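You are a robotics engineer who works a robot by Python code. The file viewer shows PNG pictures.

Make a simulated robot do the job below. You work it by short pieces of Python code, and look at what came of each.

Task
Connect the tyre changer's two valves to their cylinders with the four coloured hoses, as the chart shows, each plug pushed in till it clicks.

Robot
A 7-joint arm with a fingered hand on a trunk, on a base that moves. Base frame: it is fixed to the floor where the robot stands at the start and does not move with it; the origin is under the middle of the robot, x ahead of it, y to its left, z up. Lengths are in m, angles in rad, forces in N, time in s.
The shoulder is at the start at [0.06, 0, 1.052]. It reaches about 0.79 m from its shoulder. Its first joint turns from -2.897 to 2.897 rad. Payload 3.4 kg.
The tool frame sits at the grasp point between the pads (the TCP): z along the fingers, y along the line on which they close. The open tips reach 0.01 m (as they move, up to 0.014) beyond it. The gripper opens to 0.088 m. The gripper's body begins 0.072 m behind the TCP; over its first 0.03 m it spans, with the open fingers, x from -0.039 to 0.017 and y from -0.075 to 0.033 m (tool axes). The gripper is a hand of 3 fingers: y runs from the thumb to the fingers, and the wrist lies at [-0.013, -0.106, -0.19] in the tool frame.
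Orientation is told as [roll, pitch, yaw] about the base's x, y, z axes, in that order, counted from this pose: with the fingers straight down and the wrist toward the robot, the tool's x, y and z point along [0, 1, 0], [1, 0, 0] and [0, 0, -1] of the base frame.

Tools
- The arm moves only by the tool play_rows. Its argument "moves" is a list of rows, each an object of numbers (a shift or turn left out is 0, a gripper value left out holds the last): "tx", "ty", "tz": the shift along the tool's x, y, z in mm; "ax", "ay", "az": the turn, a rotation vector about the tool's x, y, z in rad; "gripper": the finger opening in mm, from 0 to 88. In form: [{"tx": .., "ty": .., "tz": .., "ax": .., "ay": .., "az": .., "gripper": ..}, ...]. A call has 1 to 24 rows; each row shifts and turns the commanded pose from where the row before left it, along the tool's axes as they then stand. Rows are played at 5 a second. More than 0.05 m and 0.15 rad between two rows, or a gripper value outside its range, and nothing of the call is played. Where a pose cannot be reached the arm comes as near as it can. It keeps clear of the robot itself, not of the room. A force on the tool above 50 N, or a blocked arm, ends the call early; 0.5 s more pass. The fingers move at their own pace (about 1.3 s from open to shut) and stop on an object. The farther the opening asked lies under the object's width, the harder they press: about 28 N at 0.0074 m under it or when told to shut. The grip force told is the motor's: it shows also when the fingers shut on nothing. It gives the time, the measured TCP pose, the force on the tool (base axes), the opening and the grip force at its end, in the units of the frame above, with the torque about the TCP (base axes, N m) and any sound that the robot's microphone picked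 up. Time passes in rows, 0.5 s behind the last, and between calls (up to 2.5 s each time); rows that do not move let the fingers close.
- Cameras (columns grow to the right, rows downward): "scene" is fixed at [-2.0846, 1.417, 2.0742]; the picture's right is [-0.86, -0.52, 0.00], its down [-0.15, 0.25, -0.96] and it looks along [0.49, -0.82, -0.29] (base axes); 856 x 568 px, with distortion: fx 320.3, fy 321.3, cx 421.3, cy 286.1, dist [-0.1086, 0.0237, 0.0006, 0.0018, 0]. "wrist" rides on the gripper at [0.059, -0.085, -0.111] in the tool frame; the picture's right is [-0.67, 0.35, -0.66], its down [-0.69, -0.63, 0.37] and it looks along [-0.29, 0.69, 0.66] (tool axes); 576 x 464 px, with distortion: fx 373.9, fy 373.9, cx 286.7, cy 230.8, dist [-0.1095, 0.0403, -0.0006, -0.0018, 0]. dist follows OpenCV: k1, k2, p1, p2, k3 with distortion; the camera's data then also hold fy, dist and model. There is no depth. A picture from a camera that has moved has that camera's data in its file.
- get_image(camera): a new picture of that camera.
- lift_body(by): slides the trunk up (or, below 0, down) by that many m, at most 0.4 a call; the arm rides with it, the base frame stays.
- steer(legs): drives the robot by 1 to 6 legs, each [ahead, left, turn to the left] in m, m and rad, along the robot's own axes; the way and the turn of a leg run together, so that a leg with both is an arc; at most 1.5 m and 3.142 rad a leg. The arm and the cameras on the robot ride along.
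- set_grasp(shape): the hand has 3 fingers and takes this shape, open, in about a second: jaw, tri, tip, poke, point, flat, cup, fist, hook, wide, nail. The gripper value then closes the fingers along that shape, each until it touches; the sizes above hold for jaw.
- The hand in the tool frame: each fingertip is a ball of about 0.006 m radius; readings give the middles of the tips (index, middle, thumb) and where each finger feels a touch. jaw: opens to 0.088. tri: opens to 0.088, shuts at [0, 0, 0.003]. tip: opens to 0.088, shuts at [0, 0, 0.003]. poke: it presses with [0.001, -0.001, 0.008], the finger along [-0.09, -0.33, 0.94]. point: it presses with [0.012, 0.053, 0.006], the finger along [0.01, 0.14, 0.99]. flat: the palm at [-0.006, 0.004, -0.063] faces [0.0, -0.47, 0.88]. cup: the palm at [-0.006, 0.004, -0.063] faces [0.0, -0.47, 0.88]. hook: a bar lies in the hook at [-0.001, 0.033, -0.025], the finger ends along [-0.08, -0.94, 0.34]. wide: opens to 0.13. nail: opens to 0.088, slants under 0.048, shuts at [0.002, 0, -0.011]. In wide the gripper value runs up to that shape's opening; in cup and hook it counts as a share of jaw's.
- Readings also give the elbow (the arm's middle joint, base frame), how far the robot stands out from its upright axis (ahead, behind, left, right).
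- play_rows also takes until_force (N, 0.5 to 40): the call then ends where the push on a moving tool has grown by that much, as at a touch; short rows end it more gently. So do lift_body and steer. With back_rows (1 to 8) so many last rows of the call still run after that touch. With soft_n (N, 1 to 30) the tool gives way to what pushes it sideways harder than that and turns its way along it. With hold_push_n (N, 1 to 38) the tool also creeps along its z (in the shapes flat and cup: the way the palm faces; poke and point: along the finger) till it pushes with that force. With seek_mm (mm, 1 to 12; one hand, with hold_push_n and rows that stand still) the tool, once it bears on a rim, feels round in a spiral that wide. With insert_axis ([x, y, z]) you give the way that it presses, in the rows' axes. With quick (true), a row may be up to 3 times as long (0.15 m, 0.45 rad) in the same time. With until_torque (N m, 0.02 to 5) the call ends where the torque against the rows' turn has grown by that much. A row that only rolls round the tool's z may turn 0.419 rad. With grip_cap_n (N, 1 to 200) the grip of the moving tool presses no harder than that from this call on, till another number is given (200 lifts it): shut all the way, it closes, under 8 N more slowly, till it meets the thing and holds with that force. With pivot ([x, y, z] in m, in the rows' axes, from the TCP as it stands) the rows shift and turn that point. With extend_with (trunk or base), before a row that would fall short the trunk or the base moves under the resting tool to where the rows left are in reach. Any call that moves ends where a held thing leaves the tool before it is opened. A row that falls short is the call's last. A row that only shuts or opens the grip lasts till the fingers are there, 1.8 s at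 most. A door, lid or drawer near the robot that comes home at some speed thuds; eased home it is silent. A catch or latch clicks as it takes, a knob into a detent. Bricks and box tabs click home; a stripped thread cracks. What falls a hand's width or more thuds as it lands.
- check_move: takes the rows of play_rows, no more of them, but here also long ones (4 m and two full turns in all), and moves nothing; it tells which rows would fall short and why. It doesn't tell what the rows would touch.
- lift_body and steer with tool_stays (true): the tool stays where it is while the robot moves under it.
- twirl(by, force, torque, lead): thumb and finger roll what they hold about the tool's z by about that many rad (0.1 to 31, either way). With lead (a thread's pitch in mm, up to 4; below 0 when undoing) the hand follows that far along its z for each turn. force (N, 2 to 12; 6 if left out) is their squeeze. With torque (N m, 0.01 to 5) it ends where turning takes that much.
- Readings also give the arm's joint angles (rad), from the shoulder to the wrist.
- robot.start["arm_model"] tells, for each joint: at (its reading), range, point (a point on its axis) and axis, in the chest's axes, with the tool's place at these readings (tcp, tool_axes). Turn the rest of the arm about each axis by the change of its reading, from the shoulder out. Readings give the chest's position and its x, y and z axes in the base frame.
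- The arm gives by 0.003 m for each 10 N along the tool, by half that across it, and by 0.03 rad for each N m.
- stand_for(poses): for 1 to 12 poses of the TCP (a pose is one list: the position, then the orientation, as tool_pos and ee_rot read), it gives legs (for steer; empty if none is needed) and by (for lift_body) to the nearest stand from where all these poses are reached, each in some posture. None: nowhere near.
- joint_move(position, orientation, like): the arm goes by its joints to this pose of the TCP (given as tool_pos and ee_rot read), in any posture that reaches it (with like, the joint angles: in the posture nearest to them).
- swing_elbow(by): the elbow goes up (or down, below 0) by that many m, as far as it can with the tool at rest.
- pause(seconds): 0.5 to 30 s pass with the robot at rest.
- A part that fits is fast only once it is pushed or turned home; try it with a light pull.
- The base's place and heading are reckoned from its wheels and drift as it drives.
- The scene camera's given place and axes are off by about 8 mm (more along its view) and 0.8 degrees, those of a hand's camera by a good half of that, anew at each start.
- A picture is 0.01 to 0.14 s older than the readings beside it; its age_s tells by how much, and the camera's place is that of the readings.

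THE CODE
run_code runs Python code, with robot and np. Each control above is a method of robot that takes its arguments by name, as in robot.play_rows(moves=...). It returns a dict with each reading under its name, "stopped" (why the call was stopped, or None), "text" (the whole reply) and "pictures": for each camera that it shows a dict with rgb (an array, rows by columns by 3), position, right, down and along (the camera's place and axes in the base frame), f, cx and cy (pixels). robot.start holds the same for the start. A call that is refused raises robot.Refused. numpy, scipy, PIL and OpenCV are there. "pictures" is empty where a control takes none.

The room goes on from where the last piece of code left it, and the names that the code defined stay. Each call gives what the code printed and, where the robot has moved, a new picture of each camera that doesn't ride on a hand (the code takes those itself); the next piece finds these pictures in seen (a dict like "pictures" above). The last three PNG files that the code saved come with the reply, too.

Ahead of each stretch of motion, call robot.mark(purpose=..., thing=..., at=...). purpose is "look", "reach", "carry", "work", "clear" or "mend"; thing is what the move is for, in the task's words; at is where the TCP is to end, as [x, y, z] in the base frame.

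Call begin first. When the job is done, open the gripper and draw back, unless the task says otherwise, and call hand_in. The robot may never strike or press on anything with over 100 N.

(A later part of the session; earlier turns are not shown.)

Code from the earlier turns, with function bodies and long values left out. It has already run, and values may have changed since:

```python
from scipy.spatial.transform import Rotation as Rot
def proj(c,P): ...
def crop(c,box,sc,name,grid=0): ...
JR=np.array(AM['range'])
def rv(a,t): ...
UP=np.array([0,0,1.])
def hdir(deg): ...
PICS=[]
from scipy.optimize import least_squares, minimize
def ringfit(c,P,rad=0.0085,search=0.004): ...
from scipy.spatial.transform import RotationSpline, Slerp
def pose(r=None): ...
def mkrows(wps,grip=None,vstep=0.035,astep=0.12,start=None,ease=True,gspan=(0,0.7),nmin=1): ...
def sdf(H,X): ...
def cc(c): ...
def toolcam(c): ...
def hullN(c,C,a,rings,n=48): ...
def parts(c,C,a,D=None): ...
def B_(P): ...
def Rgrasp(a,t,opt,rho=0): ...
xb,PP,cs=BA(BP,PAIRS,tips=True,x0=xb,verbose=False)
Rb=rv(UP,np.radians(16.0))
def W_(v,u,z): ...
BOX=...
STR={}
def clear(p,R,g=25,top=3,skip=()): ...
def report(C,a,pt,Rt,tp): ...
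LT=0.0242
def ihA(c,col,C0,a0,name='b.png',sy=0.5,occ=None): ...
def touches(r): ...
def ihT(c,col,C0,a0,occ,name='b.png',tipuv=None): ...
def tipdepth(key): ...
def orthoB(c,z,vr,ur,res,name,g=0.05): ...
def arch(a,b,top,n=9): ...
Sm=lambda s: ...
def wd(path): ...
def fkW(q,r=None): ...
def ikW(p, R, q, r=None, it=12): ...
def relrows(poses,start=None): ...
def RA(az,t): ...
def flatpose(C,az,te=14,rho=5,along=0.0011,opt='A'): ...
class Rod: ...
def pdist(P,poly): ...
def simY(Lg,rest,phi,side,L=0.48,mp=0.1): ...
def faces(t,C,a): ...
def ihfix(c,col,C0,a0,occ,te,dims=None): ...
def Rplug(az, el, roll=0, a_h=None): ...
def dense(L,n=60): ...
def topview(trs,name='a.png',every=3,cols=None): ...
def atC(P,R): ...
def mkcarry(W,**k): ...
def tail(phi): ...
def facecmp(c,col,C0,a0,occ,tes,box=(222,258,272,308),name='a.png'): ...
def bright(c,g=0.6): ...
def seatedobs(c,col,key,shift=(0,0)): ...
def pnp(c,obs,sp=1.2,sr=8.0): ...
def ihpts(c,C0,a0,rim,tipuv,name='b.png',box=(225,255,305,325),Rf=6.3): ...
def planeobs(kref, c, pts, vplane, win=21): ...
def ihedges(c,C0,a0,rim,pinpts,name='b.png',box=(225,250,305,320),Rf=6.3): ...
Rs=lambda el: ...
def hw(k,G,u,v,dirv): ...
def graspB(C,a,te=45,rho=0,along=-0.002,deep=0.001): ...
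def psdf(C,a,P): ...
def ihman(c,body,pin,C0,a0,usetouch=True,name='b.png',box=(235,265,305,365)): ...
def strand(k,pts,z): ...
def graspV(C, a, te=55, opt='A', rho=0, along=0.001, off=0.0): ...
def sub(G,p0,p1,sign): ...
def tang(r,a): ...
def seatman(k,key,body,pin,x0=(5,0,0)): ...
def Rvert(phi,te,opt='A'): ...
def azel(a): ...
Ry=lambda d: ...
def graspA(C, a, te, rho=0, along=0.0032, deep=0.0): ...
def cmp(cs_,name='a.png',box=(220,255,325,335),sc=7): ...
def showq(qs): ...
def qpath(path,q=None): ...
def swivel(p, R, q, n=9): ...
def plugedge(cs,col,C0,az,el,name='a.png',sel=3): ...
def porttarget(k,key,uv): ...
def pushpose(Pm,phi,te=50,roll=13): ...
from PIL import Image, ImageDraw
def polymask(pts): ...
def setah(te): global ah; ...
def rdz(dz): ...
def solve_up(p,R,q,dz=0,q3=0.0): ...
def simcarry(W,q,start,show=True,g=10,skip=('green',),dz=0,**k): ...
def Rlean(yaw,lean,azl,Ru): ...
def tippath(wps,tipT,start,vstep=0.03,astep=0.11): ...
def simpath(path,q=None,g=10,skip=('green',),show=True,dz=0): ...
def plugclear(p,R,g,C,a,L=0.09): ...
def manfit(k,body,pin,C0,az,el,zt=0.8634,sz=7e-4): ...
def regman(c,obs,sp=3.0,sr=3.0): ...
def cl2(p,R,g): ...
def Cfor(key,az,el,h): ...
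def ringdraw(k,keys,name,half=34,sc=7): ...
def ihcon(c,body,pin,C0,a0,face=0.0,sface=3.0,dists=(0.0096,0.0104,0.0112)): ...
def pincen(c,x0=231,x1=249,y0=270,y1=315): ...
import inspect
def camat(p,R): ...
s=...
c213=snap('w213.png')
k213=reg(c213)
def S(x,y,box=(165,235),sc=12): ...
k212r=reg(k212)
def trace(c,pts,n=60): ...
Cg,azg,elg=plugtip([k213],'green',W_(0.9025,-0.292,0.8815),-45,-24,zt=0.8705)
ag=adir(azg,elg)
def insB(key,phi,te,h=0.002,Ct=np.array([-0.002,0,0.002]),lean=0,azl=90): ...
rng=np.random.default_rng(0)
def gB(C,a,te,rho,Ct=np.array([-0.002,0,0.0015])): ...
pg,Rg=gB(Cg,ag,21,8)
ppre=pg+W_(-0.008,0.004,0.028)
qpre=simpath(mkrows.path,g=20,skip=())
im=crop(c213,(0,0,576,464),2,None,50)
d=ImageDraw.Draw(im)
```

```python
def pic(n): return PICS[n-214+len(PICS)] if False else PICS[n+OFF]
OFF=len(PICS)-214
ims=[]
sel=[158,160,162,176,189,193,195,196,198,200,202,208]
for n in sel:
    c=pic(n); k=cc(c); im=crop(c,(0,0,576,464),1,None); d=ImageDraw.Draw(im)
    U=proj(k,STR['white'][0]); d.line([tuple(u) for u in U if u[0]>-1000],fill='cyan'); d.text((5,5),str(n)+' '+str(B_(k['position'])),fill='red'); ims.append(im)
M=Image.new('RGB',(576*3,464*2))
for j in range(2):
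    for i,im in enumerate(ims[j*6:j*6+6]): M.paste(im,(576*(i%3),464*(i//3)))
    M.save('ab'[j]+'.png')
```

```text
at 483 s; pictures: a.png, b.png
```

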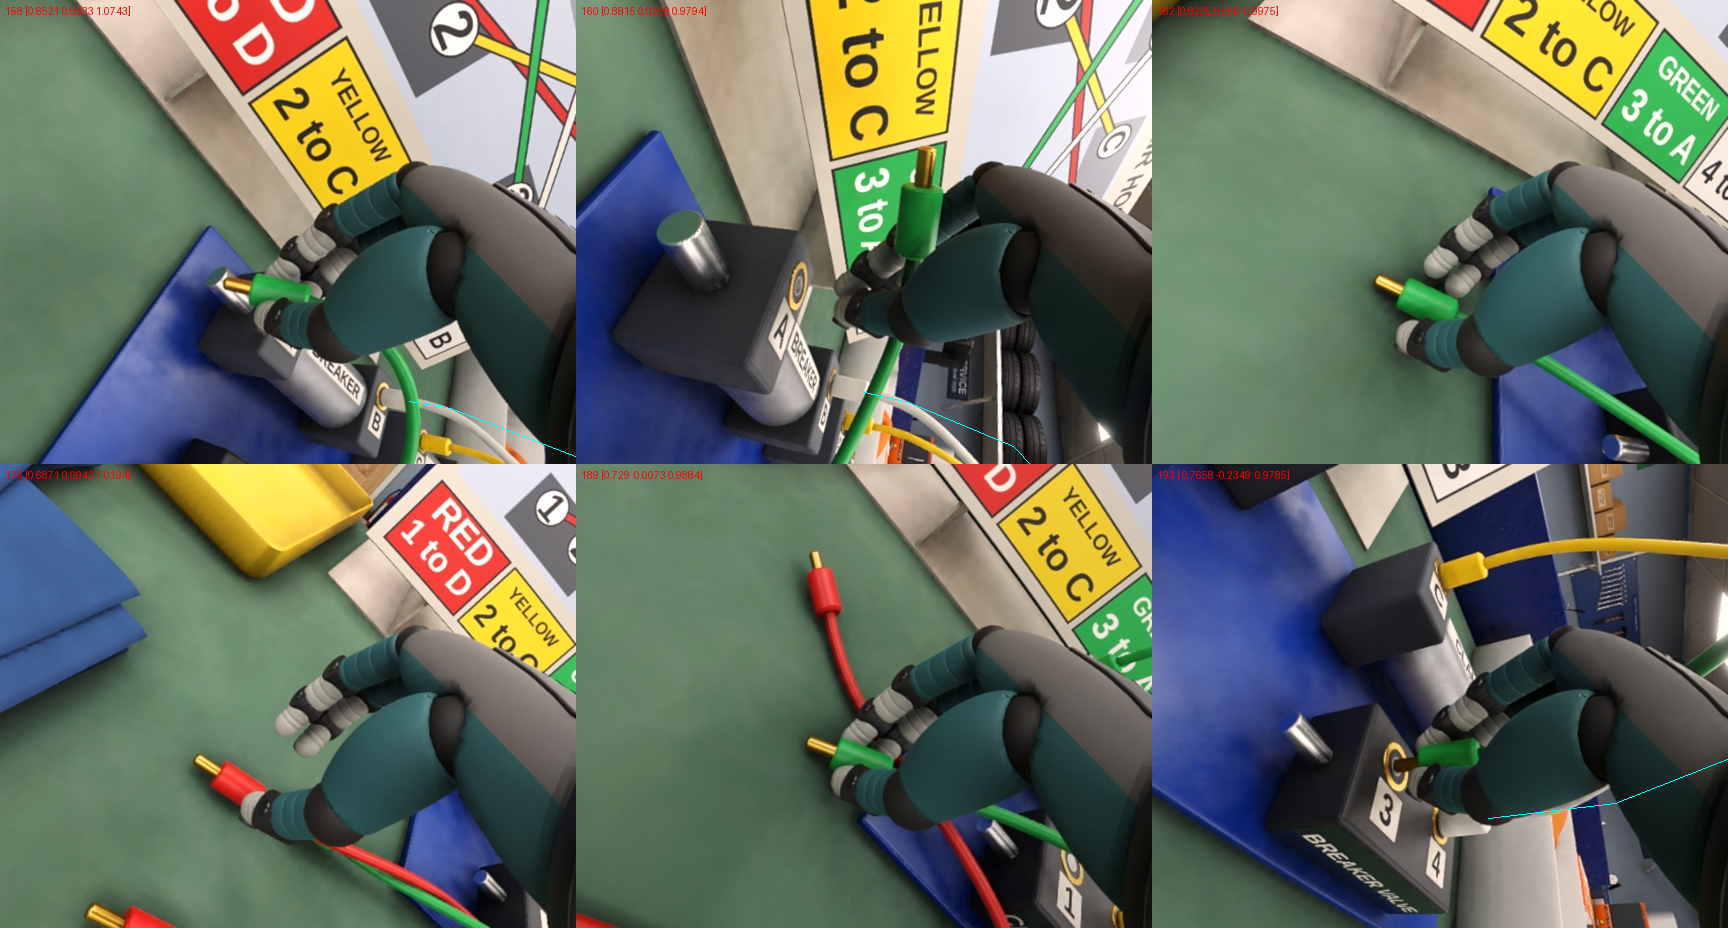

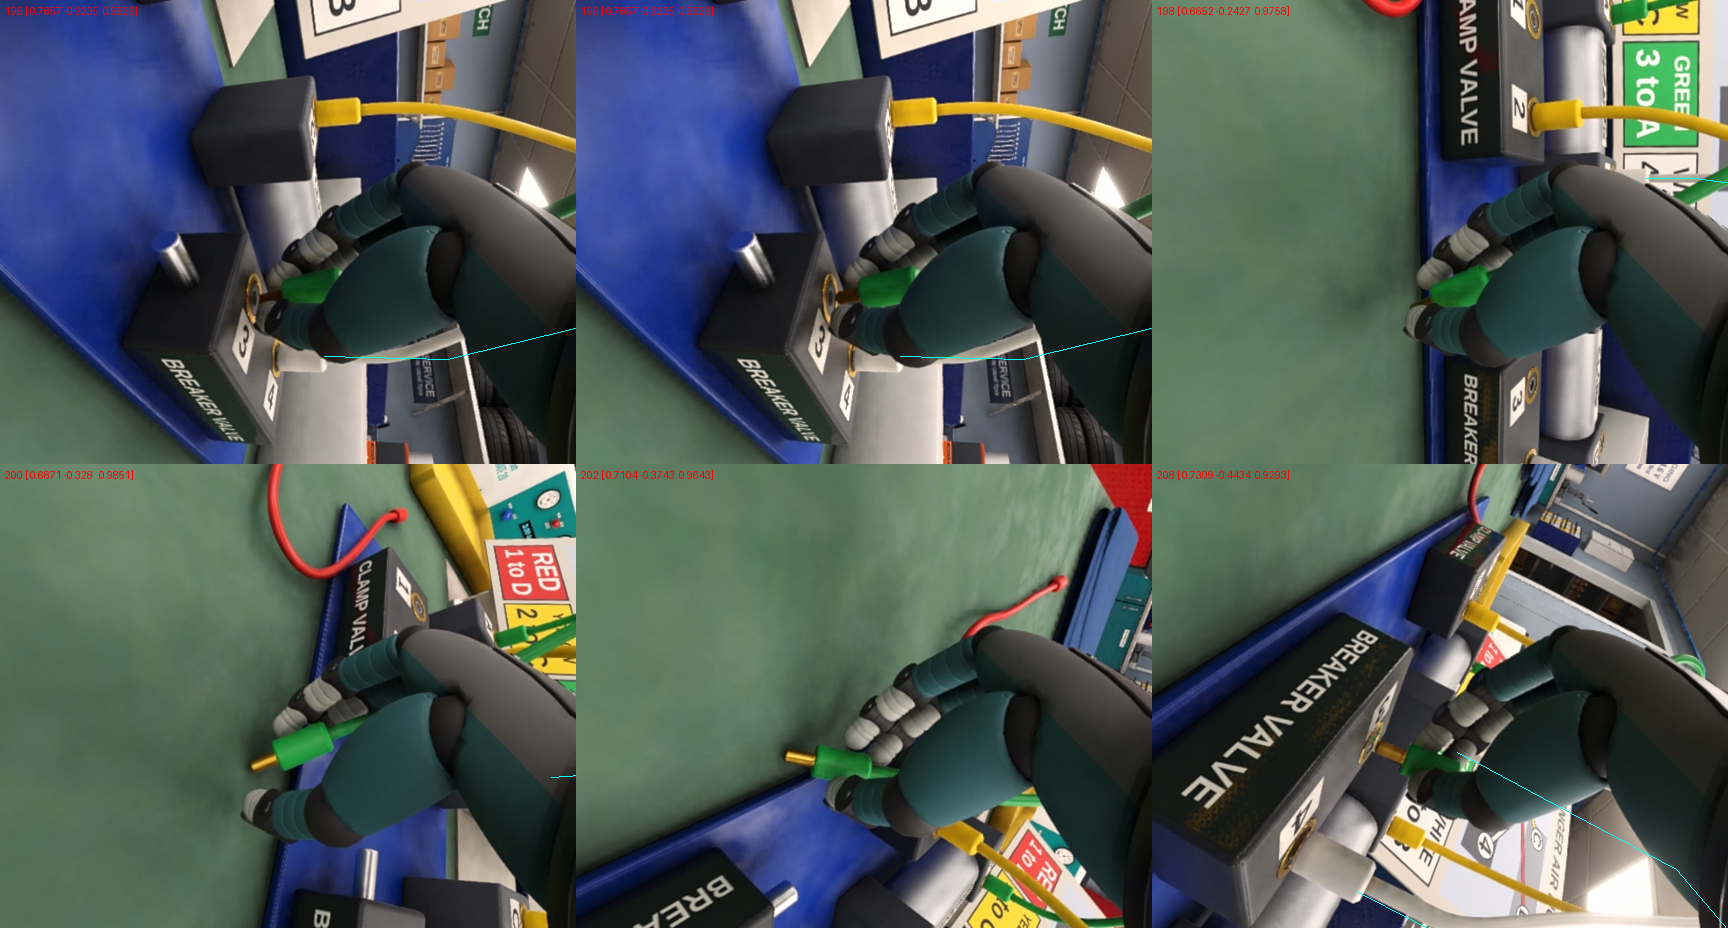

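```python
from scipy.interpolate import BSpline
def fitarch(P0,P1,init,obs,L=None,nc=9):
    init=np.array(init); s=np.r_[0,np.cumsum(np.linalg.norm(np.diff(init,axis=0),axis=1))]; s/=s[-1]
    kn=np.r_[0,0,0,np.linspace(0,1,nc-2),1,1,1]; gre=np.array([kn[i+1:i+4].mean() for i in range(nc)])
    C0=np.array([np.interp(gre,s,init[:,j]) for j in range(3)]).T; t=np.linspace(0,1,120)
    def mk(x):
        C=C0.copy(); C[0]=P0; C[-1]=P1; C[1:-1]+=x.reshape(-1,3)*1e-3; return BSpline(kn,C,3)(t)
    def res(x):
        Q=mk(x); o=[]
        for k,uv,sg in obs:
            U=proj(k,Q); A=U[:-1]; D=U[1:]-A
            for u in np.array(uv,float):
                w=np.clip(((u-A)*D).sum(1)/((D*D).sum(1)+1e-9),0,1); o.append(np.linalg.norm(A+w[:,None]*D-u,axis=1).min()/sg)
        d=np.diff(Q,axis=0); l=np.linalg.norm(d,axis=1); T=d/l[:,None]
        o+=list(np.diff(T,axis=0).ravel()*8)+list((l-l.mean())/l.mean()*2)+list(T[0][:2]*15)+list(T[-1][:2]*15)
        if L: o.append((l.sum()-L)/0.02)
        return np.array(o)
    o=least_squares(res,np.zeros((nc-2)*3),x_scale=10,diff_step=None); Q=mk(o.x); print('L',np.linalg.norm(np.diff(Q,axis=0),axis=1).sum().round(3),'cost',o.cost.round(1)); return Q[np.linspace(0,119,14).astype(int)]
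obs=[(k213,[(150,413),(175,424),(210,430),(250,425),(300,413),(350,403),(420,392),(490,384)],2),(k212r,[(255,428),(290,441),(340,451),(390,445),(440,430),(510,418)],3),
(cc(pic(195)),[(400,356),(430,346),(455,333)],3),(cc(pic(158)),[(430,404),(460,418),(485,440),(505,460)],2),(cc(pic(160)),[(305,400),(335,410),(365,432),(392,460)],2),(s,[(223.5,311),(226,306),(228.5,301.5),(231,298.7)],2)]
Wh=fitarch(STR['white'][0][0],STR['white'][0][-1],STR['white'][0],obs,L=0.43); print(np.round([B_(x) for x in Wh],3))
U=proj(s,Wh); print(U.round(1)); print(proj(s,STR['yellow'][0]).round(1))
```

```text
Traceback (most recent call last):
  File "code427", line 18, in fitarch
    o=least_squares(res,np.zeros((nc-2)*3),x_scale=10,diff_step=None); Q=mk(o.x); print('L',np.linalg.norm(np.diff(Q,axis=0),axis=1).sum().round(3),'cost',o.cost.round(1)); return Q[np.linspace(0,119,14).astype(int)]
  File "code427", line 11, in res
    U=proj(k,Q); A=U[:-1]; D=U[1:]-A
  File "code2", line 11, in proj
    K,d=Kd(c); Q=(np.array(P,float).reshape(-1,3)-c['position'])@Rc(c).T
        ~~^^^
  File "code2", line 3, in Kd
    def Kd(c): return np.array([[c['f'],0,c['cx']],[0,c.get('fy',c['f']),c['cy']],[0,0,1.]]), np.array(c['dist'],float)
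                                 ~^^^^^
IndexError: invalid index to scalar variable.
at 483 s; pictures: none, as the robot has not moved
```

```python
sc213=seen['scene']
print(proj(sc213,[PP['p2'],PP['B'],PP['p4'],PP['p1']]).round(1)); 
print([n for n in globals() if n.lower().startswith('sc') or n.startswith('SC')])
crop(sc213,(205,280,275,345),12,'a.png',10)
obs=obs[:5]
Wh=fitarch(STR['white'][0][0],STR['white'][0][-1],STR['white'][0],obs,L=0.43); print(np.round([B_(x) for x in Wh],3))
print(proj(sc213,Wh).round(1)); print(proj(sc213,STR['yellow'][0]).round(1))
```

```text
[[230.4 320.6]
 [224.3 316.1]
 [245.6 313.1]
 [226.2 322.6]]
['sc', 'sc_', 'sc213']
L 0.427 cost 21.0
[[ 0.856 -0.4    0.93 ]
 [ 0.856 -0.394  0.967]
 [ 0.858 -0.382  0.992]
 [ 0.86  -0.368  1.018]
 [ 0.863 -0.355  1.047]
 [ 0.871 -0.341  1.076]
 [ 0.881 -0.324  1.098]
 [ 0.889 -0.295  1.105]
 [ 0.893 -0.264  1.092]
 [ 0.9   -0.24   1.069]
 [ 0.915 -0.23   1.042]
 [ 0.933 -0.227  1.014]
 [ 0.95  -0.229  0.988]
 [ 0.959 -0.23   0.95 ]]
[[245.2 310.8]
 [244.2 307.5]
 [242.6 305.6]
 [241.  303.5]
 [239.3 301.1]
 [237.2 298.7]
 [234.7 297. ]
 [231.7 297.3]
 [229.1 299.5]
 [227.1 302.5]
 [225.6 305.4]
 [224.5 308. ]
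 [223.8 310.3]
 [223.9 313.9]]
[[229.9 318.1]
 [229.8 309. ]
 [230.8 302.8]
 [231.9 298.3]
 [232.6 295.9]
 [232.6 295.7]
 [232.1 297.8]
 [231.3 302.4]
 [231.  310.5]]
at 483 s; pictures: a.png
```

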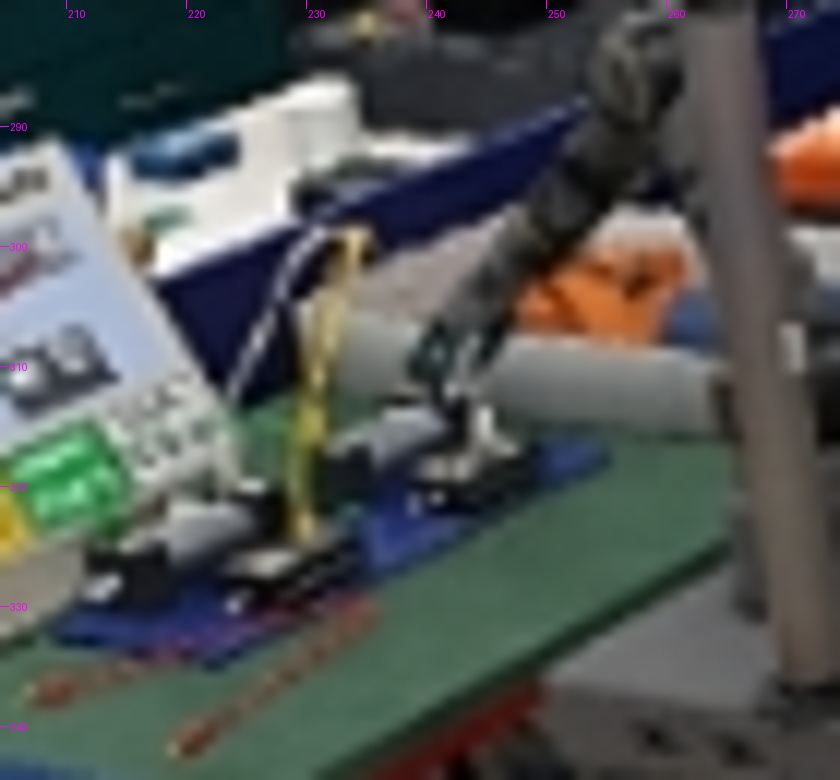

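```python
obs2=obs+[(sc213,np.array([(223.5,311),(226,306),(228.5,301.5),(231,298.7)])+[1,-4],1.0)]
Wh=fitarch(STR['white'][0][0],STR['white'][0][-1],STR['white'][0],obs2,L=0.46); print(np.round([B_(x) for x in Wh],3).tolist())
STR['white']=(Wh,0.003)
for te,rho in ((21,8),(24,8),(24,12),(27,10),(27,14),(30,14)):
    pg,Rg=gB(Cg,ag,te,rho); print(te,rho,[(float(a),b,c) for a,b,c in clear(pg,Rg,19,5)],[(float(a),b,c) for a,b,c in clear(pg+W_(-0.008,0.004,0.028),Rg,19,2)])
for phi in (165,175,185):
    p,R=insB('p3',phi,24); print(phi,[(float(a),b,c) for a,b,c in clear(p,R,10,4,('green',))])
```

```text
L 0.466 cost 21.5
[[0.856, -0.4, 0.93], [0.856, -0.393, 0.971], [0.859, -0.378, 0.999], [0.86, -0.364, 1.029], [0.86, -0.35, 1.062], [0.864, -0.334, 1.095], [0.872, -0.313, 1.119], [0.879, -0.281, 1.124], [0.884, -0.251, 1.106], [0.893, -0.231, 1.078], [0.909, -0.224, 1.047], [0.93, -0.225, 1.018], [0.949, -0.228, 0.99], [0.959, -0.23, 0.95]]
21 8 [(-7.5, 'white', 'wrist'), (2.4, 'cylCD', 'middleP'), (3.7, 'plate', 'thumb'), (7.0, 'V34', 'thenar'), (10.2, 'table', 'thumb')] [(-4.8, 'white', 'wrist'), (8.7, 'cylCD', 'middle')]
24 8 [(-1.2, 'white', 'wrist'), (3.6, 'plate', 'thumb'), (4.6, 'cylCD', 'middle'), (8.4, 'V34', 'thenar'), (10.1, 'table', 'thumb')] [(1.3, 'white', 'wrist'), (8.6, 'cylCD', 'middle')]
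24 12 [(2.6, 'plate', 'thumb'), (3.1, 'cylCD', 'middleP'), (5.9, 'white', 'wrist'), (7.1, 'V34', 'thenar'), (9.1, 'table', 'thumb')] [(7.2, 'white', 'wrist'), (8.0, 'cylCD', 'middle')]
27 10 [(3.0, 'plate', 'thumb'), (4.2, 'cylCD', 'middle'), (8.7, 'white', 'wrist'), (9.3, 'V34', 'thenar'), (9.5, 'table', 'thumb')] [(8.2, 'cylCD', 'middle'), (10.2, 'white', 'wrist')]
27 14 [(2.0, 'plate', 'thumb'), (3.6, 'cylCD', 'middle'), (8.2, 'V34', 'thenar'), (8.5, 'table', 'thumb'), (14.6, 'sp34', 'thenar')] [(7.6, 'cylCD', 'middle'), (15.9, 'cylAB', 'index')]
30 14 [(1.9, 'plate', 'thumb'), (3.5, 'cylCD', 'middle'), (8.4, 'table', 'thumb'), (9.9, 'V34', 'thenar'), (13.9, 'sp34', 'thenar')] [(7.5, 'cylCD', 'middle'), (14.7, 'cylAB', 'index')]
165 [(11.8, 'V34', 'middle'), (20.2, 'white', 'index'), (21.3, 'w4plug', 'index'), (25.4, 'yellow', 'cam')]
175 [(11.8, 'V34', 'middle'), (14.4, 'white', 'index'), (16.9, 'w4plug', 'index'), (36.3, 'sp34', 'thumb')]
185 [(7.5, 'white', 'index'), (10.3, 'w4plug', 'middle'), (11.8, 'V34', 'middle'), (35.9, 'sp34', 'thumb')]
at 483 s; pictures: none, as the robot has not moved
```

```python
CtB=np.array([-0.002,0,0.0012]); teB=24
pg,Rg=gB(Cg,ag,teB,12,CtB); atB=Rg.T@ag
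def tipclear(P):
    Bq=P@Rb; o=[]
    for k,b in BOX.items():
        b=np.array(b); q=np.maximum(b[:,0]-Bq,Bq-b[:,1]); o.append((round(float((np.linalg.norm(np.maximum(q,0))+min(q.max(),0))*1e3),1),k))
    return min(o)
def carryB(pg,Rg,Ct,at,phi=172,h=0.005,show=True,q=None,lean=0,astep=0.135):
    te=np.degrees(np.arctan2(at[2],-at[0])); pe,Re=insB('p3',phi,te,h,Ct,lean=lean); sl=Slerp([0,1],Rot.from_matrix([Rg,Re])); C0=pg+Rg@Ct; Ce=pe+Re@Ct
    W=[(C0+W_(-0.008,0.007,0.02),0.04),(W_(0.884,-0.28,0.935),0.25),(W_(0.876,-0.298,0.952),0.58),(Ce+W_(0.004,0.012,0.012),0.9),(Ce,1.0)]
    wp=[(C,sl(t).as_matrix()) for C,t in W]
    rows,path=tippath(wp,Ct,(pg,Rg),vstep=0.018,astep=astep)
    if show:
        q=np.array(q)
        for p,R in path:
            qn,e,er,_=ikW(p,R,q,it=15); print(B_(p),azel(R@at),qn.round(2),round(e*1e3,1),'dq',np.abs(qn-q).max().round(2),[(float(a),b,c) for a,b,c in clear(p,R,10,2,('green',))],tipclear(p+R@(Ct+LT*at))); q=qn
    return rows,path
qg=ikW(pg,Rg,qpre,it=15)[0]; print(qg.round(2))
rows,path=carryB(pg,Rg,CtB,atB,q=qg); print(len(rows))
k=camat(*path[-1]); print(B_(k['position']),proj(k,PP['p3']),proj(k,path[-1][0]+path[-1][1]@(CtB+LT*atB)))
print(proj(toolcam(c213),[CtB,CtB+0.0116*atB,CtB+LT*atB]))
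```

```text
[ 0.14  0.61 -0.17  1.78 -1.62 -0.6   1.18]
[ 0.8999 -0.287   0.8889] (-61, -25) [ 0.14  0.58 -0.16  1.81 -1.59 -0.59  1.17] 0.0 dq 0.03 [(4.7, 'cylCD', 'middle'), (10.1, 'plate', 'thumb')] (2.5, 'cylCD')
[ 0.8952 -0.283   0.901 ] (-63, -26) [ 0.15  0.52 -0.15  1.87 -1.53 -0.57  1.16] 0.0 dq 0.06 [(8.7, 'cylCD', 'middle'), (14.1, 'cylAB', 'index')] (7.9, 'cylCD')
[ 0.891  -0.2812  0.9125] (-67, -29) [ 0.16  0.47 -0.13  1.95 -1.37 -0.55  1.09] 0.0 dq 0.17 [(8.7, 'cylCD', 'middle'), (19.5, 'cylAB', 'index')] (13.7, 'cylCD')
[ 0.8874 -0.2797  0.9229] (-70, -31) [ 0.17  0.42 -0.12  2.03 -1.18 -0.54  1.01] 0.0 dq 0.19 [(10.6, 'cylCD', 'middle'), (24.6, 'cylAB', 'index')] (19.1, 'cylCD')
[ 0.8847 -0.2788  0.9315] (-74, -34) [ 0.15  0.38 -0.12  2.09 -0.98 -0.54  0.93] 0.0 dq 0.2 [(15.4, 'cylCD', 'middle'), (27.2, 'white', 'palm')] (23.4, 'cylCD')
[ 0.8834 -0.2784  0.9373] (-78, -38) [ 0.13  0.35 -0.13  2.15 -0.77 -0.56  0.85] 0.0 dq 0.2 [(19.3, 'cylCD', 'middle'), (27.3, 'white', 'palm')] (26.3, 'cylCD')
[ 0.8825 -0.2793  0.9418] (-81, -41) [ 0.09  0.34 -0.14  2.2  -0.58 -0.59  0.78] 0.0 dq 0.2 [(21.8, 'cylCD', 'middle'), (25.8, 'white', 'palm')] (28.5, 'cylCD')
[ 0.8815 -0.2817  0.9459] (-84, -44) [ 0.06  0.33 -0.15  2.24 -0.4  -0.62  0.74] 0.0 dq 0.18 [(23.7, 'white', 'palm'), (24.2, 'cylCD', 'middle')] (30.6, 'cylCD')
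[ 0.8802 -0.2851  0.9493] (-88, -48) [ 0.03  0.32 -0.16  2.27 -0.23 -0.67  0.71] 0.0 dq 0.17 [(22.8, 'white', 'palm'), (26.9, 'cylCD', 'middle')] (33.0, 'cylCD')
[ 0.8788 -0.2892  0.952 ] (-91, -52) [ 0.    0.32 -0.16  2.3  -0.07 -0.71  0.69] 0.0 dq 0.16 [(23.3, 'white', 'palm'), (29.9, 'cylCD', 'middle')] (32.9, 'V34')
[ 0.8772 -0.2936  0.9536] (-94, -56) [-0.03  0.32 -0.15  2.32  0.08 -0.75  0.68] 0.0 dq 0.15 [(25.5, 'white', 'palm'), (32.8, 'cylCD', 'middle')] (31.3, 'V34')
[ 0.8755 -0.298   0.9541] (-97, -59) [-0.05  0.33 -0.15  2.34  0.23 -0.8   0.69] 0.0 dq 0.15 [(28.1, 'white', 'middleP'), (35.1, 'cylCD', 'middle')] (29.2, 'V34')
[ 0.8731 -0.3034  0.9539] (-100, -64) [-0.07  0.35 -0.13  2.35  0.36 -0.84  0.71] 0.0 dq 0.14 [(27.6, 'white', 'middleP'), (37.6, 'cylCD', 'middle')] (26.6, 'V34')
[ 0.8701 -0.3099  0.9533] (-103, -68) [-0.09  0.36 -0.12  2.35  0.49 -0.88  0.73] 0.0 dq 0.13 [(26.1, 'white', 'indexP'), (36.2, 'V34', 'middle')] (24.2, 'V34')
[ 0.8669 -0.3172  0.9523] (-106, -72) [-0.1   0.37 -0.1   2.34  0.61 -0.91  0.76] 0.0 dq 0.12 [(21.6, 'white', 'indexP'), (34.3, 'V34', 'middle')] (22.4, 'V34')
[ 0.8636 -0.3247  0.9509] (-109, -76) [-0.11  0.39 -0.09  2.33  0.73 -0.94  0.8 ] 0.0 dq 0.12 [(17.1, 'white', 'index'), (32.0, 'V34', 'middle')] (20.5, 'V34')
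[ 0.8607 -0.3321  0.9492] (-112, -80) [-0.12  0.41 -0.07  2.31  0.85 -0.96  0.83] 0.0 dq 0.12 [(13.7, 'white', 'index'), (26.9, 'w4plug', 'middle')] (18.4, 'V34')
[ 0.8582 -0.339   0.9463] (-114, -84) [-0.12  0.43 -0.05  2.29  0.96 -0.98  0.86] 0.0 dq 0.11 [(13.5, 'white', 'index'), (22.8, 'w4plug', 'middle')] (15.1, 'V34')
[ 0.8563 -0.3448  0.94  ] (-117, -88) [-0.12  0.46 -0.04  2.26  1.05 -0.99  0.9 ] 0.0 dq 0.09 [(14.4, 'white', 'index'), (18.6, 'V34', 'middle')] (8.8, 'V34')
[ 0.8553 -0.3479  0.9362] (147, -90) [-0.12  0.48 -0.03  2.24  1.1  -1.    0.92] 0.0 dq 0.05 [(14.4, 'V34', 'middle'), (15.4, 'white', 'index')] (5.0, 'V34')
20
[ 0.7904 -0.2495  1.0388] [304.21334202 345.61699909] [300.76035924 339.00250566]
[[282.22972017 303.40824561]
 [291.50816522 321.25151247]
 [300.76035924 339.00250566]]
at 483 s; pictures: none, as the robot has not moved
```

```python
o=[]
for i,c in enumerate(PICS):
    r=c['r']; p,R=pose(c['r']); 
    kk=min(PP,key=lambda k:np.linalg.norm(PP[k]+0.028*UP-p)); dd=np.linalg.norm(PP[kk]+0.028*UP-p)
    if dd<0.03 and r['grasp_force']>0.5 and r['finger_gap']>0.003:
        hz=-R[:,2]; print(i-OFF,r['time_s'],kk,'h',round((p-PP[kk])[2]*1e3,1),'phi,te',azel(hz),'A' if R[2,0]<0 else 'B',r['finger_gap'],r['grasp_force'],r['contact_force'],(r['stopped'] or '')[:40]); o.append(i-OFF)
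```

```text
6 13.4 yf h 2.3 phi,te (94, 49) A 0.0043 28.5 [0.4, 0.2, 0.9] 
7 13.4 yf h 2.3 phi,te (94, 49) A 0.0043 28.5 [0.4, 0.2, 0.9] 
10 20.6 yn h 3.3 phi,te (97, 65) A 0.0103 8.3 [-0.3, 0.8, 0.2] 
17 34.7 yf h 4.1 phi,te (103, 54) A 0.0085 3.0 [-0.6, 0.1, -0.3] 
18 34.7 yf h 4.1 phi,te (103, 54) A 0.0085 3.0 [-0.6, 0.1, -0.3] 
19 36.6 yf h 4.0 phi,te (104, 54) A 0.0085 3.2 [0.5, 0.4, 0.0] 
20 37.4 yf h 4.0 phi,te (104, 54) A 0.0077 5.4 [0.5, 0.1, 0.6] 
41 88.9 p2 h 45.1 phi,te (-122, 50) B 0.0117 22.0 [0.4, 0.5, -0.9] 
42 91.4 p2 h 26.8 phi,te (-123, 53) B 0.0116 21.5 [0.7, -1.1, -4.0] stopped in row 10: the force on the tool
43 94.3 p2 h 16.0 phi,te (-123, 53) B 0.0125 22.0 [-1.8, -0.8, 10.2] 
44 95.7 p2 h 19.1 phi,te (-122, 53) B 0.0117 21.6 [-2.4, -0.1, -4.1] 
67 148.5 C h 35.5 phi,te (-180, 38) A 0.0069 21.9 [0.0, 0.0, -0.2] 
68 149.6 C h 25.3 phi,te (-176, 43) A 0.0068 21.9 [0.7, -0.5, 0.1] 
69 151.5 C h 17.3 phi,te (-176, 43) A 0.0069 21.8 [-0.9, -2.6, 1.3] stopped in row 5: the force on the tool 
70 153.3 C h 12.0 phi,te (-175, 43) A 0.007 21.9 [-2.4, -0.6, 11.3] 
71 154.4 C h 8.7 phi,te (-175, 43) A 0.007 22.2 [-3.0, -1.7, 12.8] 
72 155.7 C h 10.1 phi,te (-175, 44) A 0.0068 22.1 [-2.9, -1.3, -6.5] 
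78 177.5 p4 h 38.4 phi,te (-185, 14) A 0.0067 15.6 [-0.9, 0.5, -0.2] 
79 177.5 p4 h 38.4 phi,te (-185, 14) A 0.0067 15.6 [-0.9, 0.5, -0.2] 
80 178.8 p4 h 22.2 phi,te (-185, 14) A 0.0057 15.5 [-0.4, -0.6, -0.4] 
81 180.4 p4 h 17.1 phi,te (-185, 14) A 0.0062 18.9 [-0.3, 1.0, 4.0] stopped in row 5: the force on the tool 
82 182.3 p4 h 20.4 phi,te (-185, 14) A 0.0066 21.9 [2.9, 0.7, 1.6] stopped in row 5: the force on the tool 
83 182.3 p4 h 20.4 phi,te (-185, 14) A 0.0066 21.9 [2.9, 0.7, 1.6] stopped in row 5: the force on the tool 
125 286.8 B h 13.4 phi,te (-182, 46) A 0.0044 20.0 [-6.8, -1.2, 9.0] 
126 287.8 B h 13.1 phi,te (-182, 46) A 0.0045 20.2 [-13.3, -2.4, 15.2] 
159 367.8 A h 34.4 phi,te (89, 40) A 0.0072 15.6 [-0.3, -0.2, -0.5] 
166 384.5 A h 30.0 phi,te (89, 37) A 0.0101 16.7 [-0.6, -0.8, 0.1] 
167 387.1 A h 20.5 phi,te (84, 42) A 0.0088 14.8 [0.0, -1.1, -0.8] stopped in row 9: the force on the tool 
168 389.1 A h 11.4 phi,te (84, 42) A 0.0079 8.5 [1.4, -3.6, 7.9] 
191 440.0 p3 h 30.7 phi,te (103, 38) A 0.0074 6.4 [0.0, 0.1, -0.9] 
192 443.1 p3 h 26.1 phi,te (109, 63) A 0.0045 0.9 [0.0, 0.7, -0.9] 
194 446.8 p3 h 11.7 phi,te (109, 64) A 0.0035 2.7 [-0.1, 0.5, -1.5] 
207 472.6 p3 h 31.8 phi,te (-180, 25) A 0.0092 13.2 [0.3, -0.8, -0.1] 
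208 473.5 p3 h 27.0 phi,te (-175, 27) A 0.0097 13.9 [-0.1, -0.5, -0.2] 
209 477.7 p3 h 23.2 phi,te (-173, 26) A 0.0096 15.1 [-0.3, 0.5, -1.0] stopped in row 5: the force on the tool 
210 477.7 p3 h 23.2 phi,te (-173, 26) A 0.0096 15.1 [-0.3, 0.5, -1.0] stopped in row 5: the force on the tool 
211 479.7 p3 h 23.3 phi,te (-171, 29) A 0.0057 11.7 [0.2, 0.7, 0.0] stopped in row 5: the held thing left th
212 479.7 p3 h 23.3 phi,te (-171, 29) A 0.0057 11.7 [0.2, 0.7, 0.0] stopped in row 5: the held thing left th
at 483 s; pictures: none, as the robot has not moved
```

```python
sel=[38,39,40,41,42,43,65,66,67,68,69,70,78,80,81,166,167,168,206,207,208,209]
M=Image.new('RGB',(6*300,4*300))
for i,n in enumerate(sel):
    c=pic(n); im=crop(bright(c),(205,235,355,385),2,None); ImageDraw.Draw(im).text((3,3),str(n),fill='red'); M.paste(im,(300*(i%6),300*(i//6)))
    r=c['r']; print(n,r['time_s'],r['finger_gap'],r['grasp_force'],(np.array(r['fingertips'])*1e3).round(1).tolist(),[None if T is None else (np.array(T)*1e3).round(1).tolist() for T in touches(r)])
M.save('a.png')
```

```text
38 82.1 0.0252 0.0 [[5.3, 18.7, 2.8], [-9.2, 19.0, 3.1], [-0.2, -20.3, 3.0]] [None, [-4.8, 46.7, -28.8], None]
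39 83.7 0.0133 22.4 [[3.8, 12.0, 3.1], [-8.9, 11.0, 1.9], [0.2, -7.0, 0.2]] [[2.8, 9.3, 1.4], [-7.2, 8.1, 3.8], [-0.2, -4.1, 1.1]]
40 86.6 0.0117 21.8 [[2.7, 12.5, 2.5], [-8.9, 11.0, 1.9], [-0.1, -7.7, 1.6]] [[2.2, 8.6, 1.6], [-7.7, 7.7, 3.9], [1.2, -4.2, 1.1]]
41 88.9 0.0117 22.0 [[2.7, 12.5, 2.5], [-8.9, 11.0, 1.9], [-0.1, -7.7, 1.6]] [[1.6, 9.4, 2.0], [-7.2, 8.4, 3.5], [-0.7, -4.3, 1.6]]
42 91.4 0.0116 21.5 [[2.7, 12.5, 2.5], [-9.1, 11.3, 2.6], [-0.8, -8.0, 1.3]] [[2.3, 8.5, 1.4], [-7.2, 8.2, 3.6], [-1.5, -3.3, 0.7]]
43 94.3 0.0125 22.0 [[7.9, 11.8, 3.6], [-9.8, 12.4, 2.2], [1.0, -5.4, 0.8]] [[7.2, 9.6, 1.2], [-6.8, 9.5, 6.0], [0.5, -2.7, 0.6]]
65 142.5 0.0222 0.1 [[4.6, 17.2, 3.3], [-8.9, 18.2, 3.5], [0.8, -18.3, 2.9]] [None, None, None]
66 143.9 0.008 21.8 [[5.4, 10.7, 2.6], [-10.0, 10.1, 2.6], [-0.1, -8.7, 2.2]] [[5.5, 8.4, 2.6], [-8.5, 7.9, 0.8], [0.1, -5.1, 2.5]]
67 148.5 0.0069 21.9 [[5.4, 10.7, 2.6], [-9.7, 9.1, 2.9], [-0.1, -8.7, 2.2]] [[4.8, 9.3, 3.0], [-7.8, 6.3, 0.7], [0.4, -5.1, 1.8]]
68 149.6 0.0068 21.9 [[5.4, 10.7, 2.6], [-10.5, 8.3, 3.7], [-0.1, -8.7, 2.2]] [[4.9, 9.5, 3.5], [-8.0, 5.7, 1.2], [-0.8, -5.0, 2.9]]
69 151.5 0.0069 21.8 [[2.6, 10.7, 3.8], [-10.5, 8.3, 3.7], [-0.1, -8.7, 2.2]] [[2.5, 9.1, 3.8], [-7.4, 6.1, 1.5], [0.7, -5.7, 2.3]]
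70 153.3 0.007 21.9 [[2.6, 10.7, 3.8], [-10.8, 9.1, 3.2], [-2.3, -8.4, 1.3]] [[2.1, 9.0, 3.7], [-8.8, 6.7, 0.6], [-1.5, -4.6, 1.9]]
78 177.5 0.0067 15.6 [[1.7, 6.8, 3.8], [-8.3, 8.7, 1.7], [-1.9, -13.8, 2.1]] [[2.3, 3.5, 2.7], [-9.2, 5.4, 4.9], [-1.9, -9.0, 2.5]]
80 178.8 0.0057 15.5 [[1.0, 8.2, 4.3], [-10.2, 7.8, 1.6], [0.2, -12.3, 1.7]] [[0.7, 5.0, 3.9], [-9.7, 4.7, 4.0], [-1.7, -8.5, 2.6]]
81 180.4 0.0062 18.9 [[3.2, 7.5, 3.7], [-9.8, 9.4, 3.0], [-2.1, -12.1, 2.1]] [[4.2, 5.3, 4.3], [-9.8, 4.7, 3.7], [-1.4, -8.2, 3.6]]
166 384.5 0.0101 16.7 [[4.2, 12.7, 2.9], [-8.7, 9.4, 1.4], [1.2, -8.7, 1.9]] [[3.5, 8.7, 2.7], [-5.6, 6.9, -0.9], [1.3, -5.4, 2.1]]
167 387.1 0.0088 14.8 [[5.9, 10.6, 3.1], [-8.8, 7.5, 2.2], [0.7, -7.9, 2.0]] [[6.4, 8.6, 3.0], [-6.2, 6.3, -2.0], [2.7, -4.5, 1.4]]
168 389.1 0.0079 8.5 [[5.1, 10.2, 3.0], [-8.8, 7.5, 2.2], [-0.6, -9.1, 2.4]] [[5.4, 8.1, 5.9], None, [1.0, -4.8, 0.8]]
206 469.4 0.0121 10.9 [[5.0, 10.3, 3.7], [-9.0, 10.9, 3.1], [0.2, -11.1, 2.5]] [[4.1, 7.1, 2.7], [-9.1, 6.4, 2.6], [-0.3, -7.0, 1.9]]
207 472.6 0.0092 13.2 [[4.2, 8.1, 3.4], [-9.0, 10.9, 3.1], [-1.2, -11.6, 2.2]] [[6.2, 6.0, 4.4], [-9.0, 7.4, 3.0], [-0.9, -6.8, 3.2]]
208 473.5 0.0097 13.9 [[4.2, 8.1, 3.4], [-9.0, 10.9, 3.1], [-1.2, -11.6, 2.2]] [[3.9, 5.5, 4.0], [-10.2, 6.6, 3.0], [-0.8, -5.8, 2.5]]
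209 477.7 0.0096 15.1 [[4.2, 8.1, 3.4], [-9.8, 10.8, 2.0], [-0.4, -9.9, 1.6]] [[4.0, 5.8, 4.0], [-8.9, 8.3, 2.4], [-1.2, -6.3, 2.0]]
at 483 s; pictures: a.png
```

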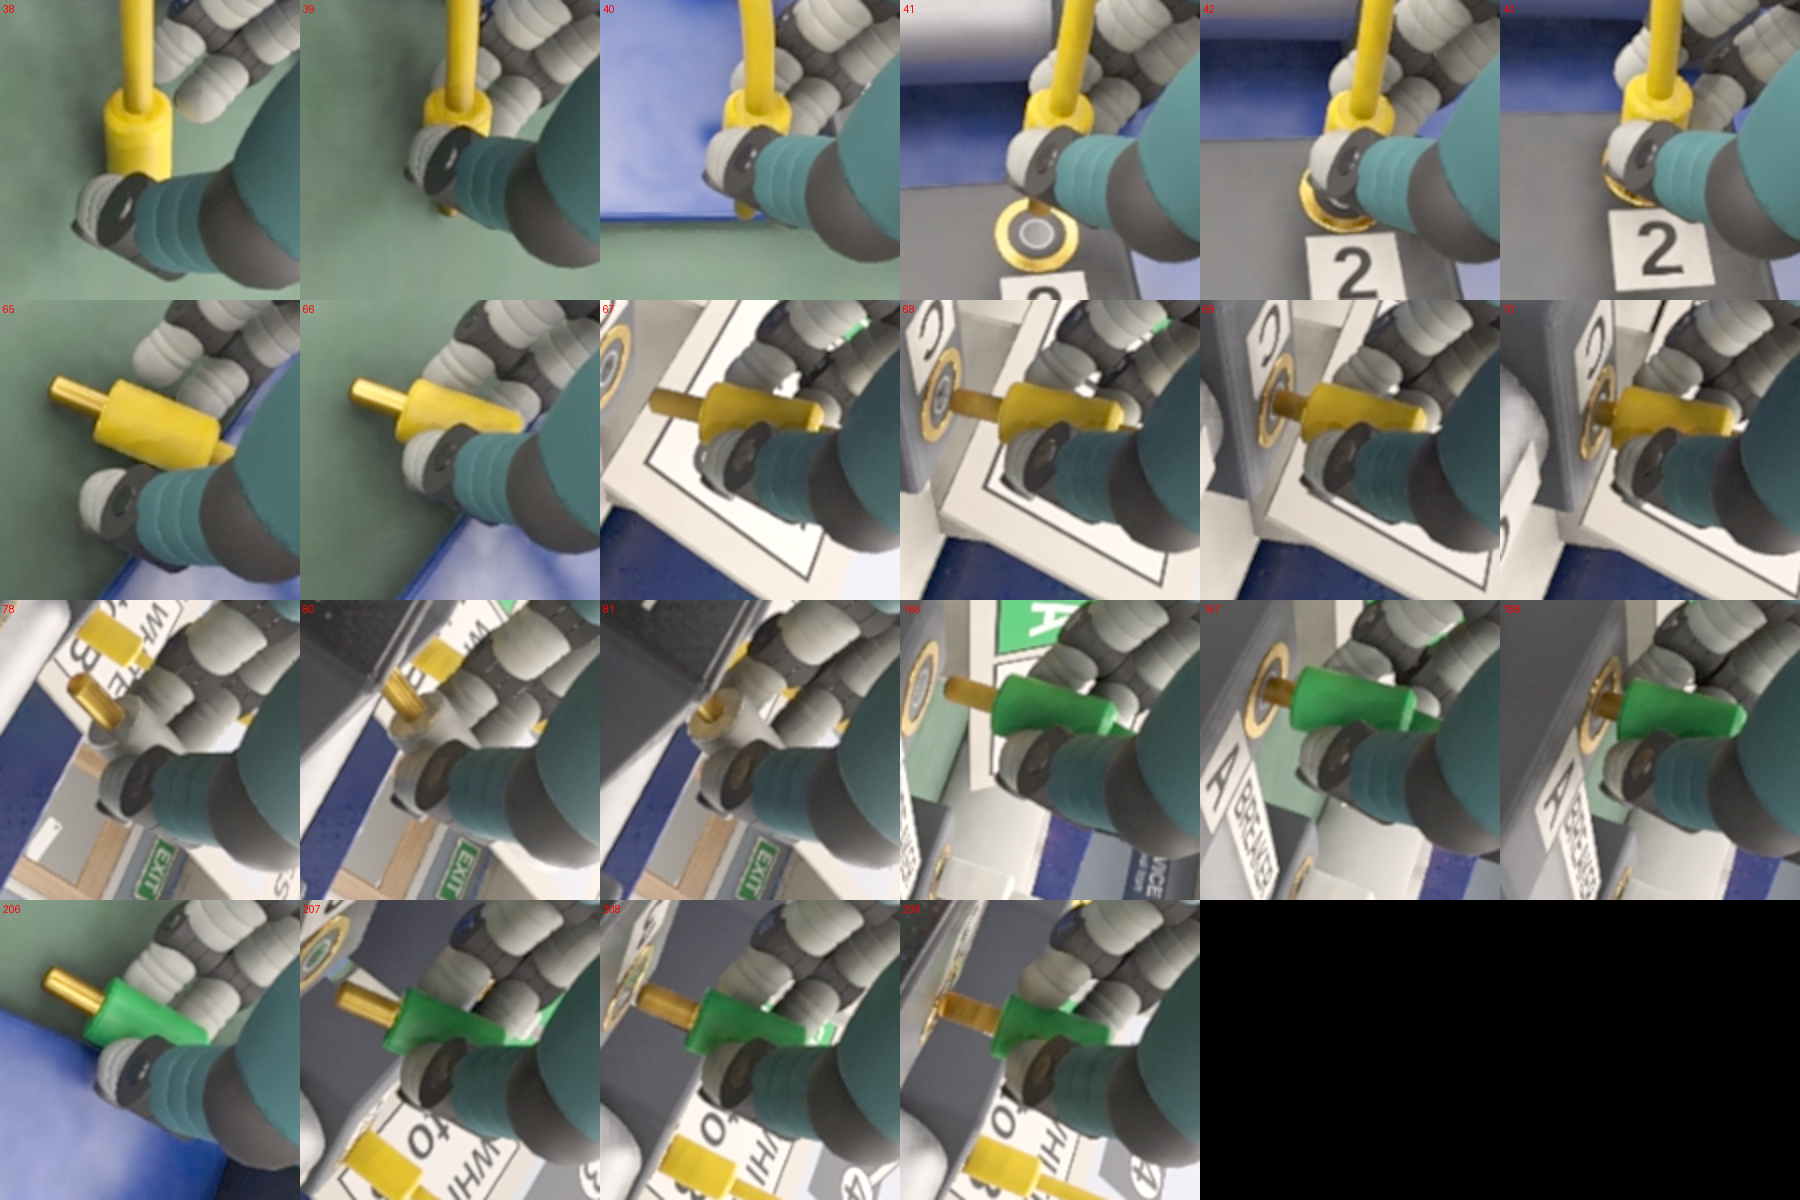

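```python
M=Image.new('RGB',(3*560,800))
for i,n in enumerate((38,39,41)):
    im=crop(bright(pic(n)),(240,255,310,355),8,None,10); M.paste(im,(560*i,0))
M.save('a.png')
```

```text
at 483 s; pictures: a.png
```

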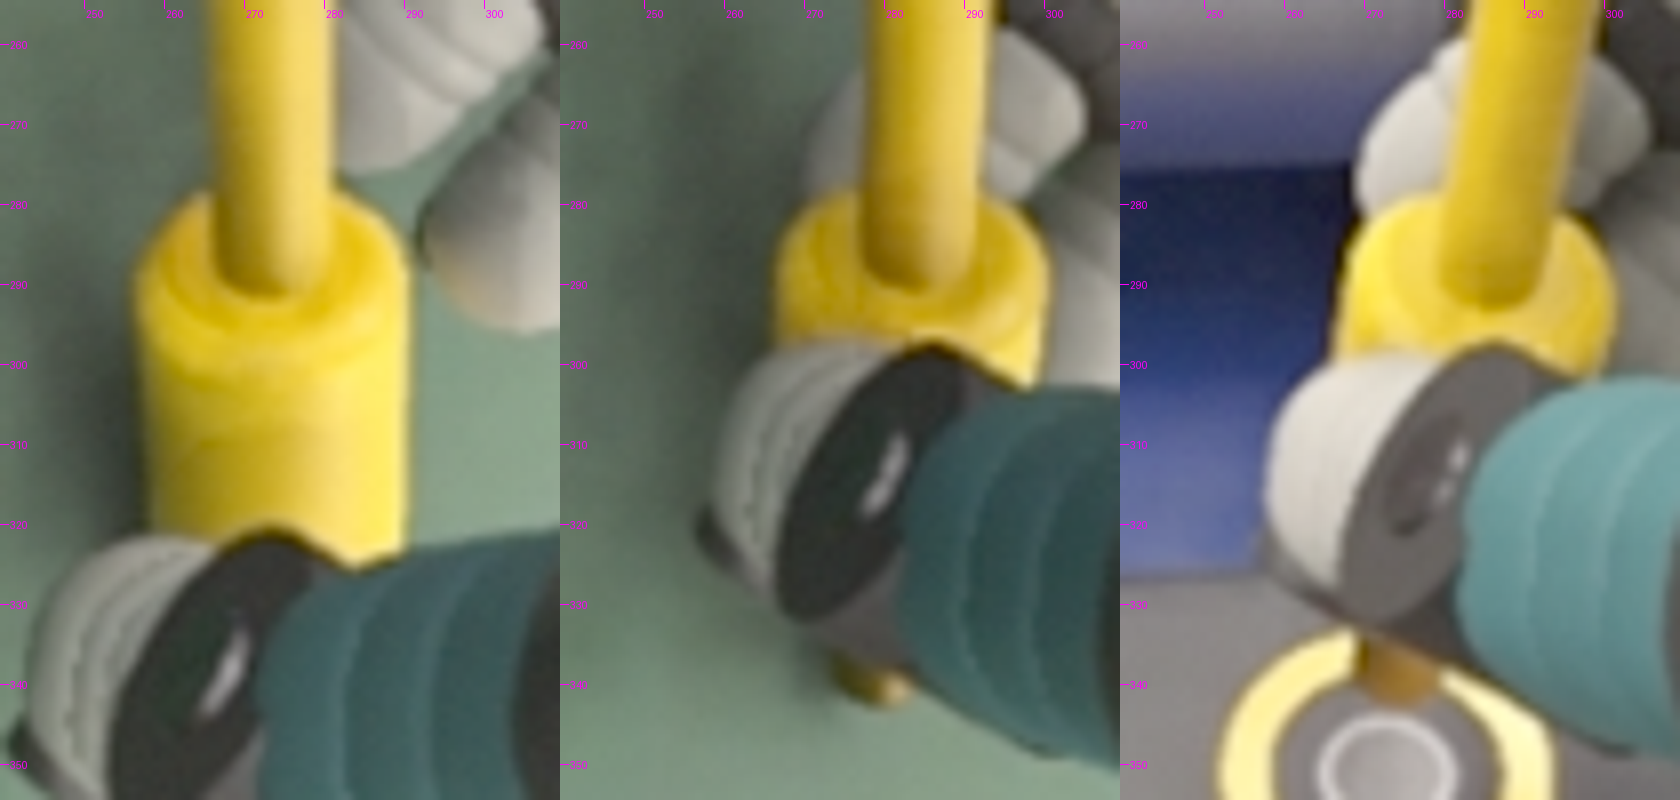

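```python
def ihB(c,body,pin,hose,C0,a0,usetouch=True,name='b.png',box=(240,255,320,365),cam=None,extra=None):
    t=cam or toolcam(c); tcs=touches(c['r']); tps=np.array(c['r']['fingertips'])
    a0=a0/np.linalg.norm(a0); e2=np.array([0,1.,0]); e2=e2-a0*(e2@a0); e2/=np.linalg.norm(e2); e3=np.cross(a0,e2)
    def mk(x): a=a0+np.radians(x[3])*e2+np.radians(x[4])*e3; return C0+x[:3]*1e-3,a/np.linalg.norm(a)
    def hh(C,a): return hullN(t,C,a,[(-0.0116,RH),(-0.04,RH)])
    def res(x):
        C,a=mk(x); hb,hp=parts(t,C,a); o=list(sdf(hb,np.array(body))/0.4)+(list(sdf(hp,np.array(pin))/0.4) if len(pin) else [])+(list(sdf(hh(C,a),np.array(hose))/0.8) if len(hose) else [])
        if extra: o+=list(extra(C,a))
        if usetouch: o+=[(psdf(C,a,np.array(T))+0.0003)/7e-4 for T in tcs if T is not None]
        return np.r_[o,x[3:]/15]
    o=least_squares(res,np.zeros(5),jac=lambda x:np.array([(res(x+0.03*e)-res(x-0.03*e))/0.06 for e in np.eye(5)]).T); C,a=mk(o.x)
    sd=np.sqrt(np.diag(np.linalg.inv(o.jac.T@o.jac)))
    im=crop(bright(t),box,8,None,10); d=ImageDraw.Draw(im)
    for H in list(parts(t,C,a))+[hh(C,a)]: d.line([tuple(p) for p in (np.r_[H,H[:1]]-box[:2]+.5)*8],fill='red')
    if name: im.save(name)
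    print('C',(C*1e3).round(1),'a',a.round(3),'te',np.degrees(np.arctan2(a[2],abs(a[0]))).round(1),'z0',round((C[2]-C[0]*a[2]/a[0])*1e3,1),'tip',((C+a*LT)*1e3).round(1),'res',o.fun[-5:-2].round(1),'rms',np.sqrt(np.mean(o.fun**2)).round(2),'sd',sd.round(1)); return C,a
RH=0.003
def SS(pts,x0=0,box=(240,255),sc=8): return [(box[0]+(x-x0)/sc-0.5,box[1]+y/sc-0.5) for x,y in pts]
a45=np.array([-0.707,0,0.707])
r38=ihB(pic(38),SS([(136,290),(141,400),(148,520),(170,222),(205,193),(345,190),(395,235),(410,290),(410,400),(408,530)]),[],SS([(210,100),(212,230),(335,100),(331,230)]),np.array([0,0,0.004]),a45,usetouch=False,name='a.png',extra=lambda C,a:[(np.degrees(np.arctan2(a[2],-a[0]))-45)/3])
r39=ihB(pic(39),SS([(775,290),(777,335),(800,220),(850,192),(990,198),(1035,240),(1050,290),(1040,375)],560),SS([(835,675),(860,700),(885,706),(912,690)],560),SS([(868,100),(862,230),(992,100),(980,230)],560),np.array([0,0,0.002]),a45,name='b.png')
r41=ihB(pic(41),SS([(1336,345),(1343,270),(1380,212),(1430,195),(1580,218),(1612,270),(1615,310),(1605,365)],1120),SS([(1356,645),(1355,680),(1375,702),(1405,708),(1435,695),(1440,675)],1120),SS([(1460,100),(1445,230),(1585,100),(1560,230)],1120),np.array([0,0,0.002]),a45,name='c.png')
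for n,r_ in ((39,r39),(41,r41)): report(r_[0],r_[1],np.zeros(3),np.eye(3),pic(n)['r']['fingertips'])
```

```text
C [5.3 3.6 0.9] a [-0.692 -0.616  0.377] te 28.5 z0 3.7 tip [-11.5 -11.3  10. ] res [24.9  8.4 -5.5] rms 12.46 sd [0.4 0.5 0.8 0.9 0.8]
C [ 3.7  7.2 -2. ] a [-0.607 -0.73   0.315] te 27.4 z0 -0.1 tip [-11.  -10.5   5.6] res [-3.4  4.5  0.3] rms 8.8 sd [0.2 0.3 0.4 1.2 1.5]
C [ 2.7  7.  -2.9] a [-0.495 -0.754  0.433] te 41.2 z0 -0.5 tip [ -9.3 -11.2   7.6] res [-1.4  4.8  1.2] rms 8.66 sd [0.1 0.1 0.2 0.5 0.4]
 tool C [ 3.7  7.2 -2. ] a [-0.607 -0.73   0.315] t_eff 27.4
   index along -2.0 dist 6.8 deep 3.1
   middle along 6.1 dist 12.4 deep -1.6
   thumb along 13.2 dist 6.7 deep 0.2
 tool C [ 2.7  7.  -2.9] a [-0.495 -0.754  0.433] t_eff 41.2
   index along -1.8 dist 7.5 deep 2.7
   middle along 4.8 dist 12.3 deep -2.7
   thumb along 14.4 dist 6.0 deep 1.0
at 483 s; pictures: a.png, b.png, c.png
```

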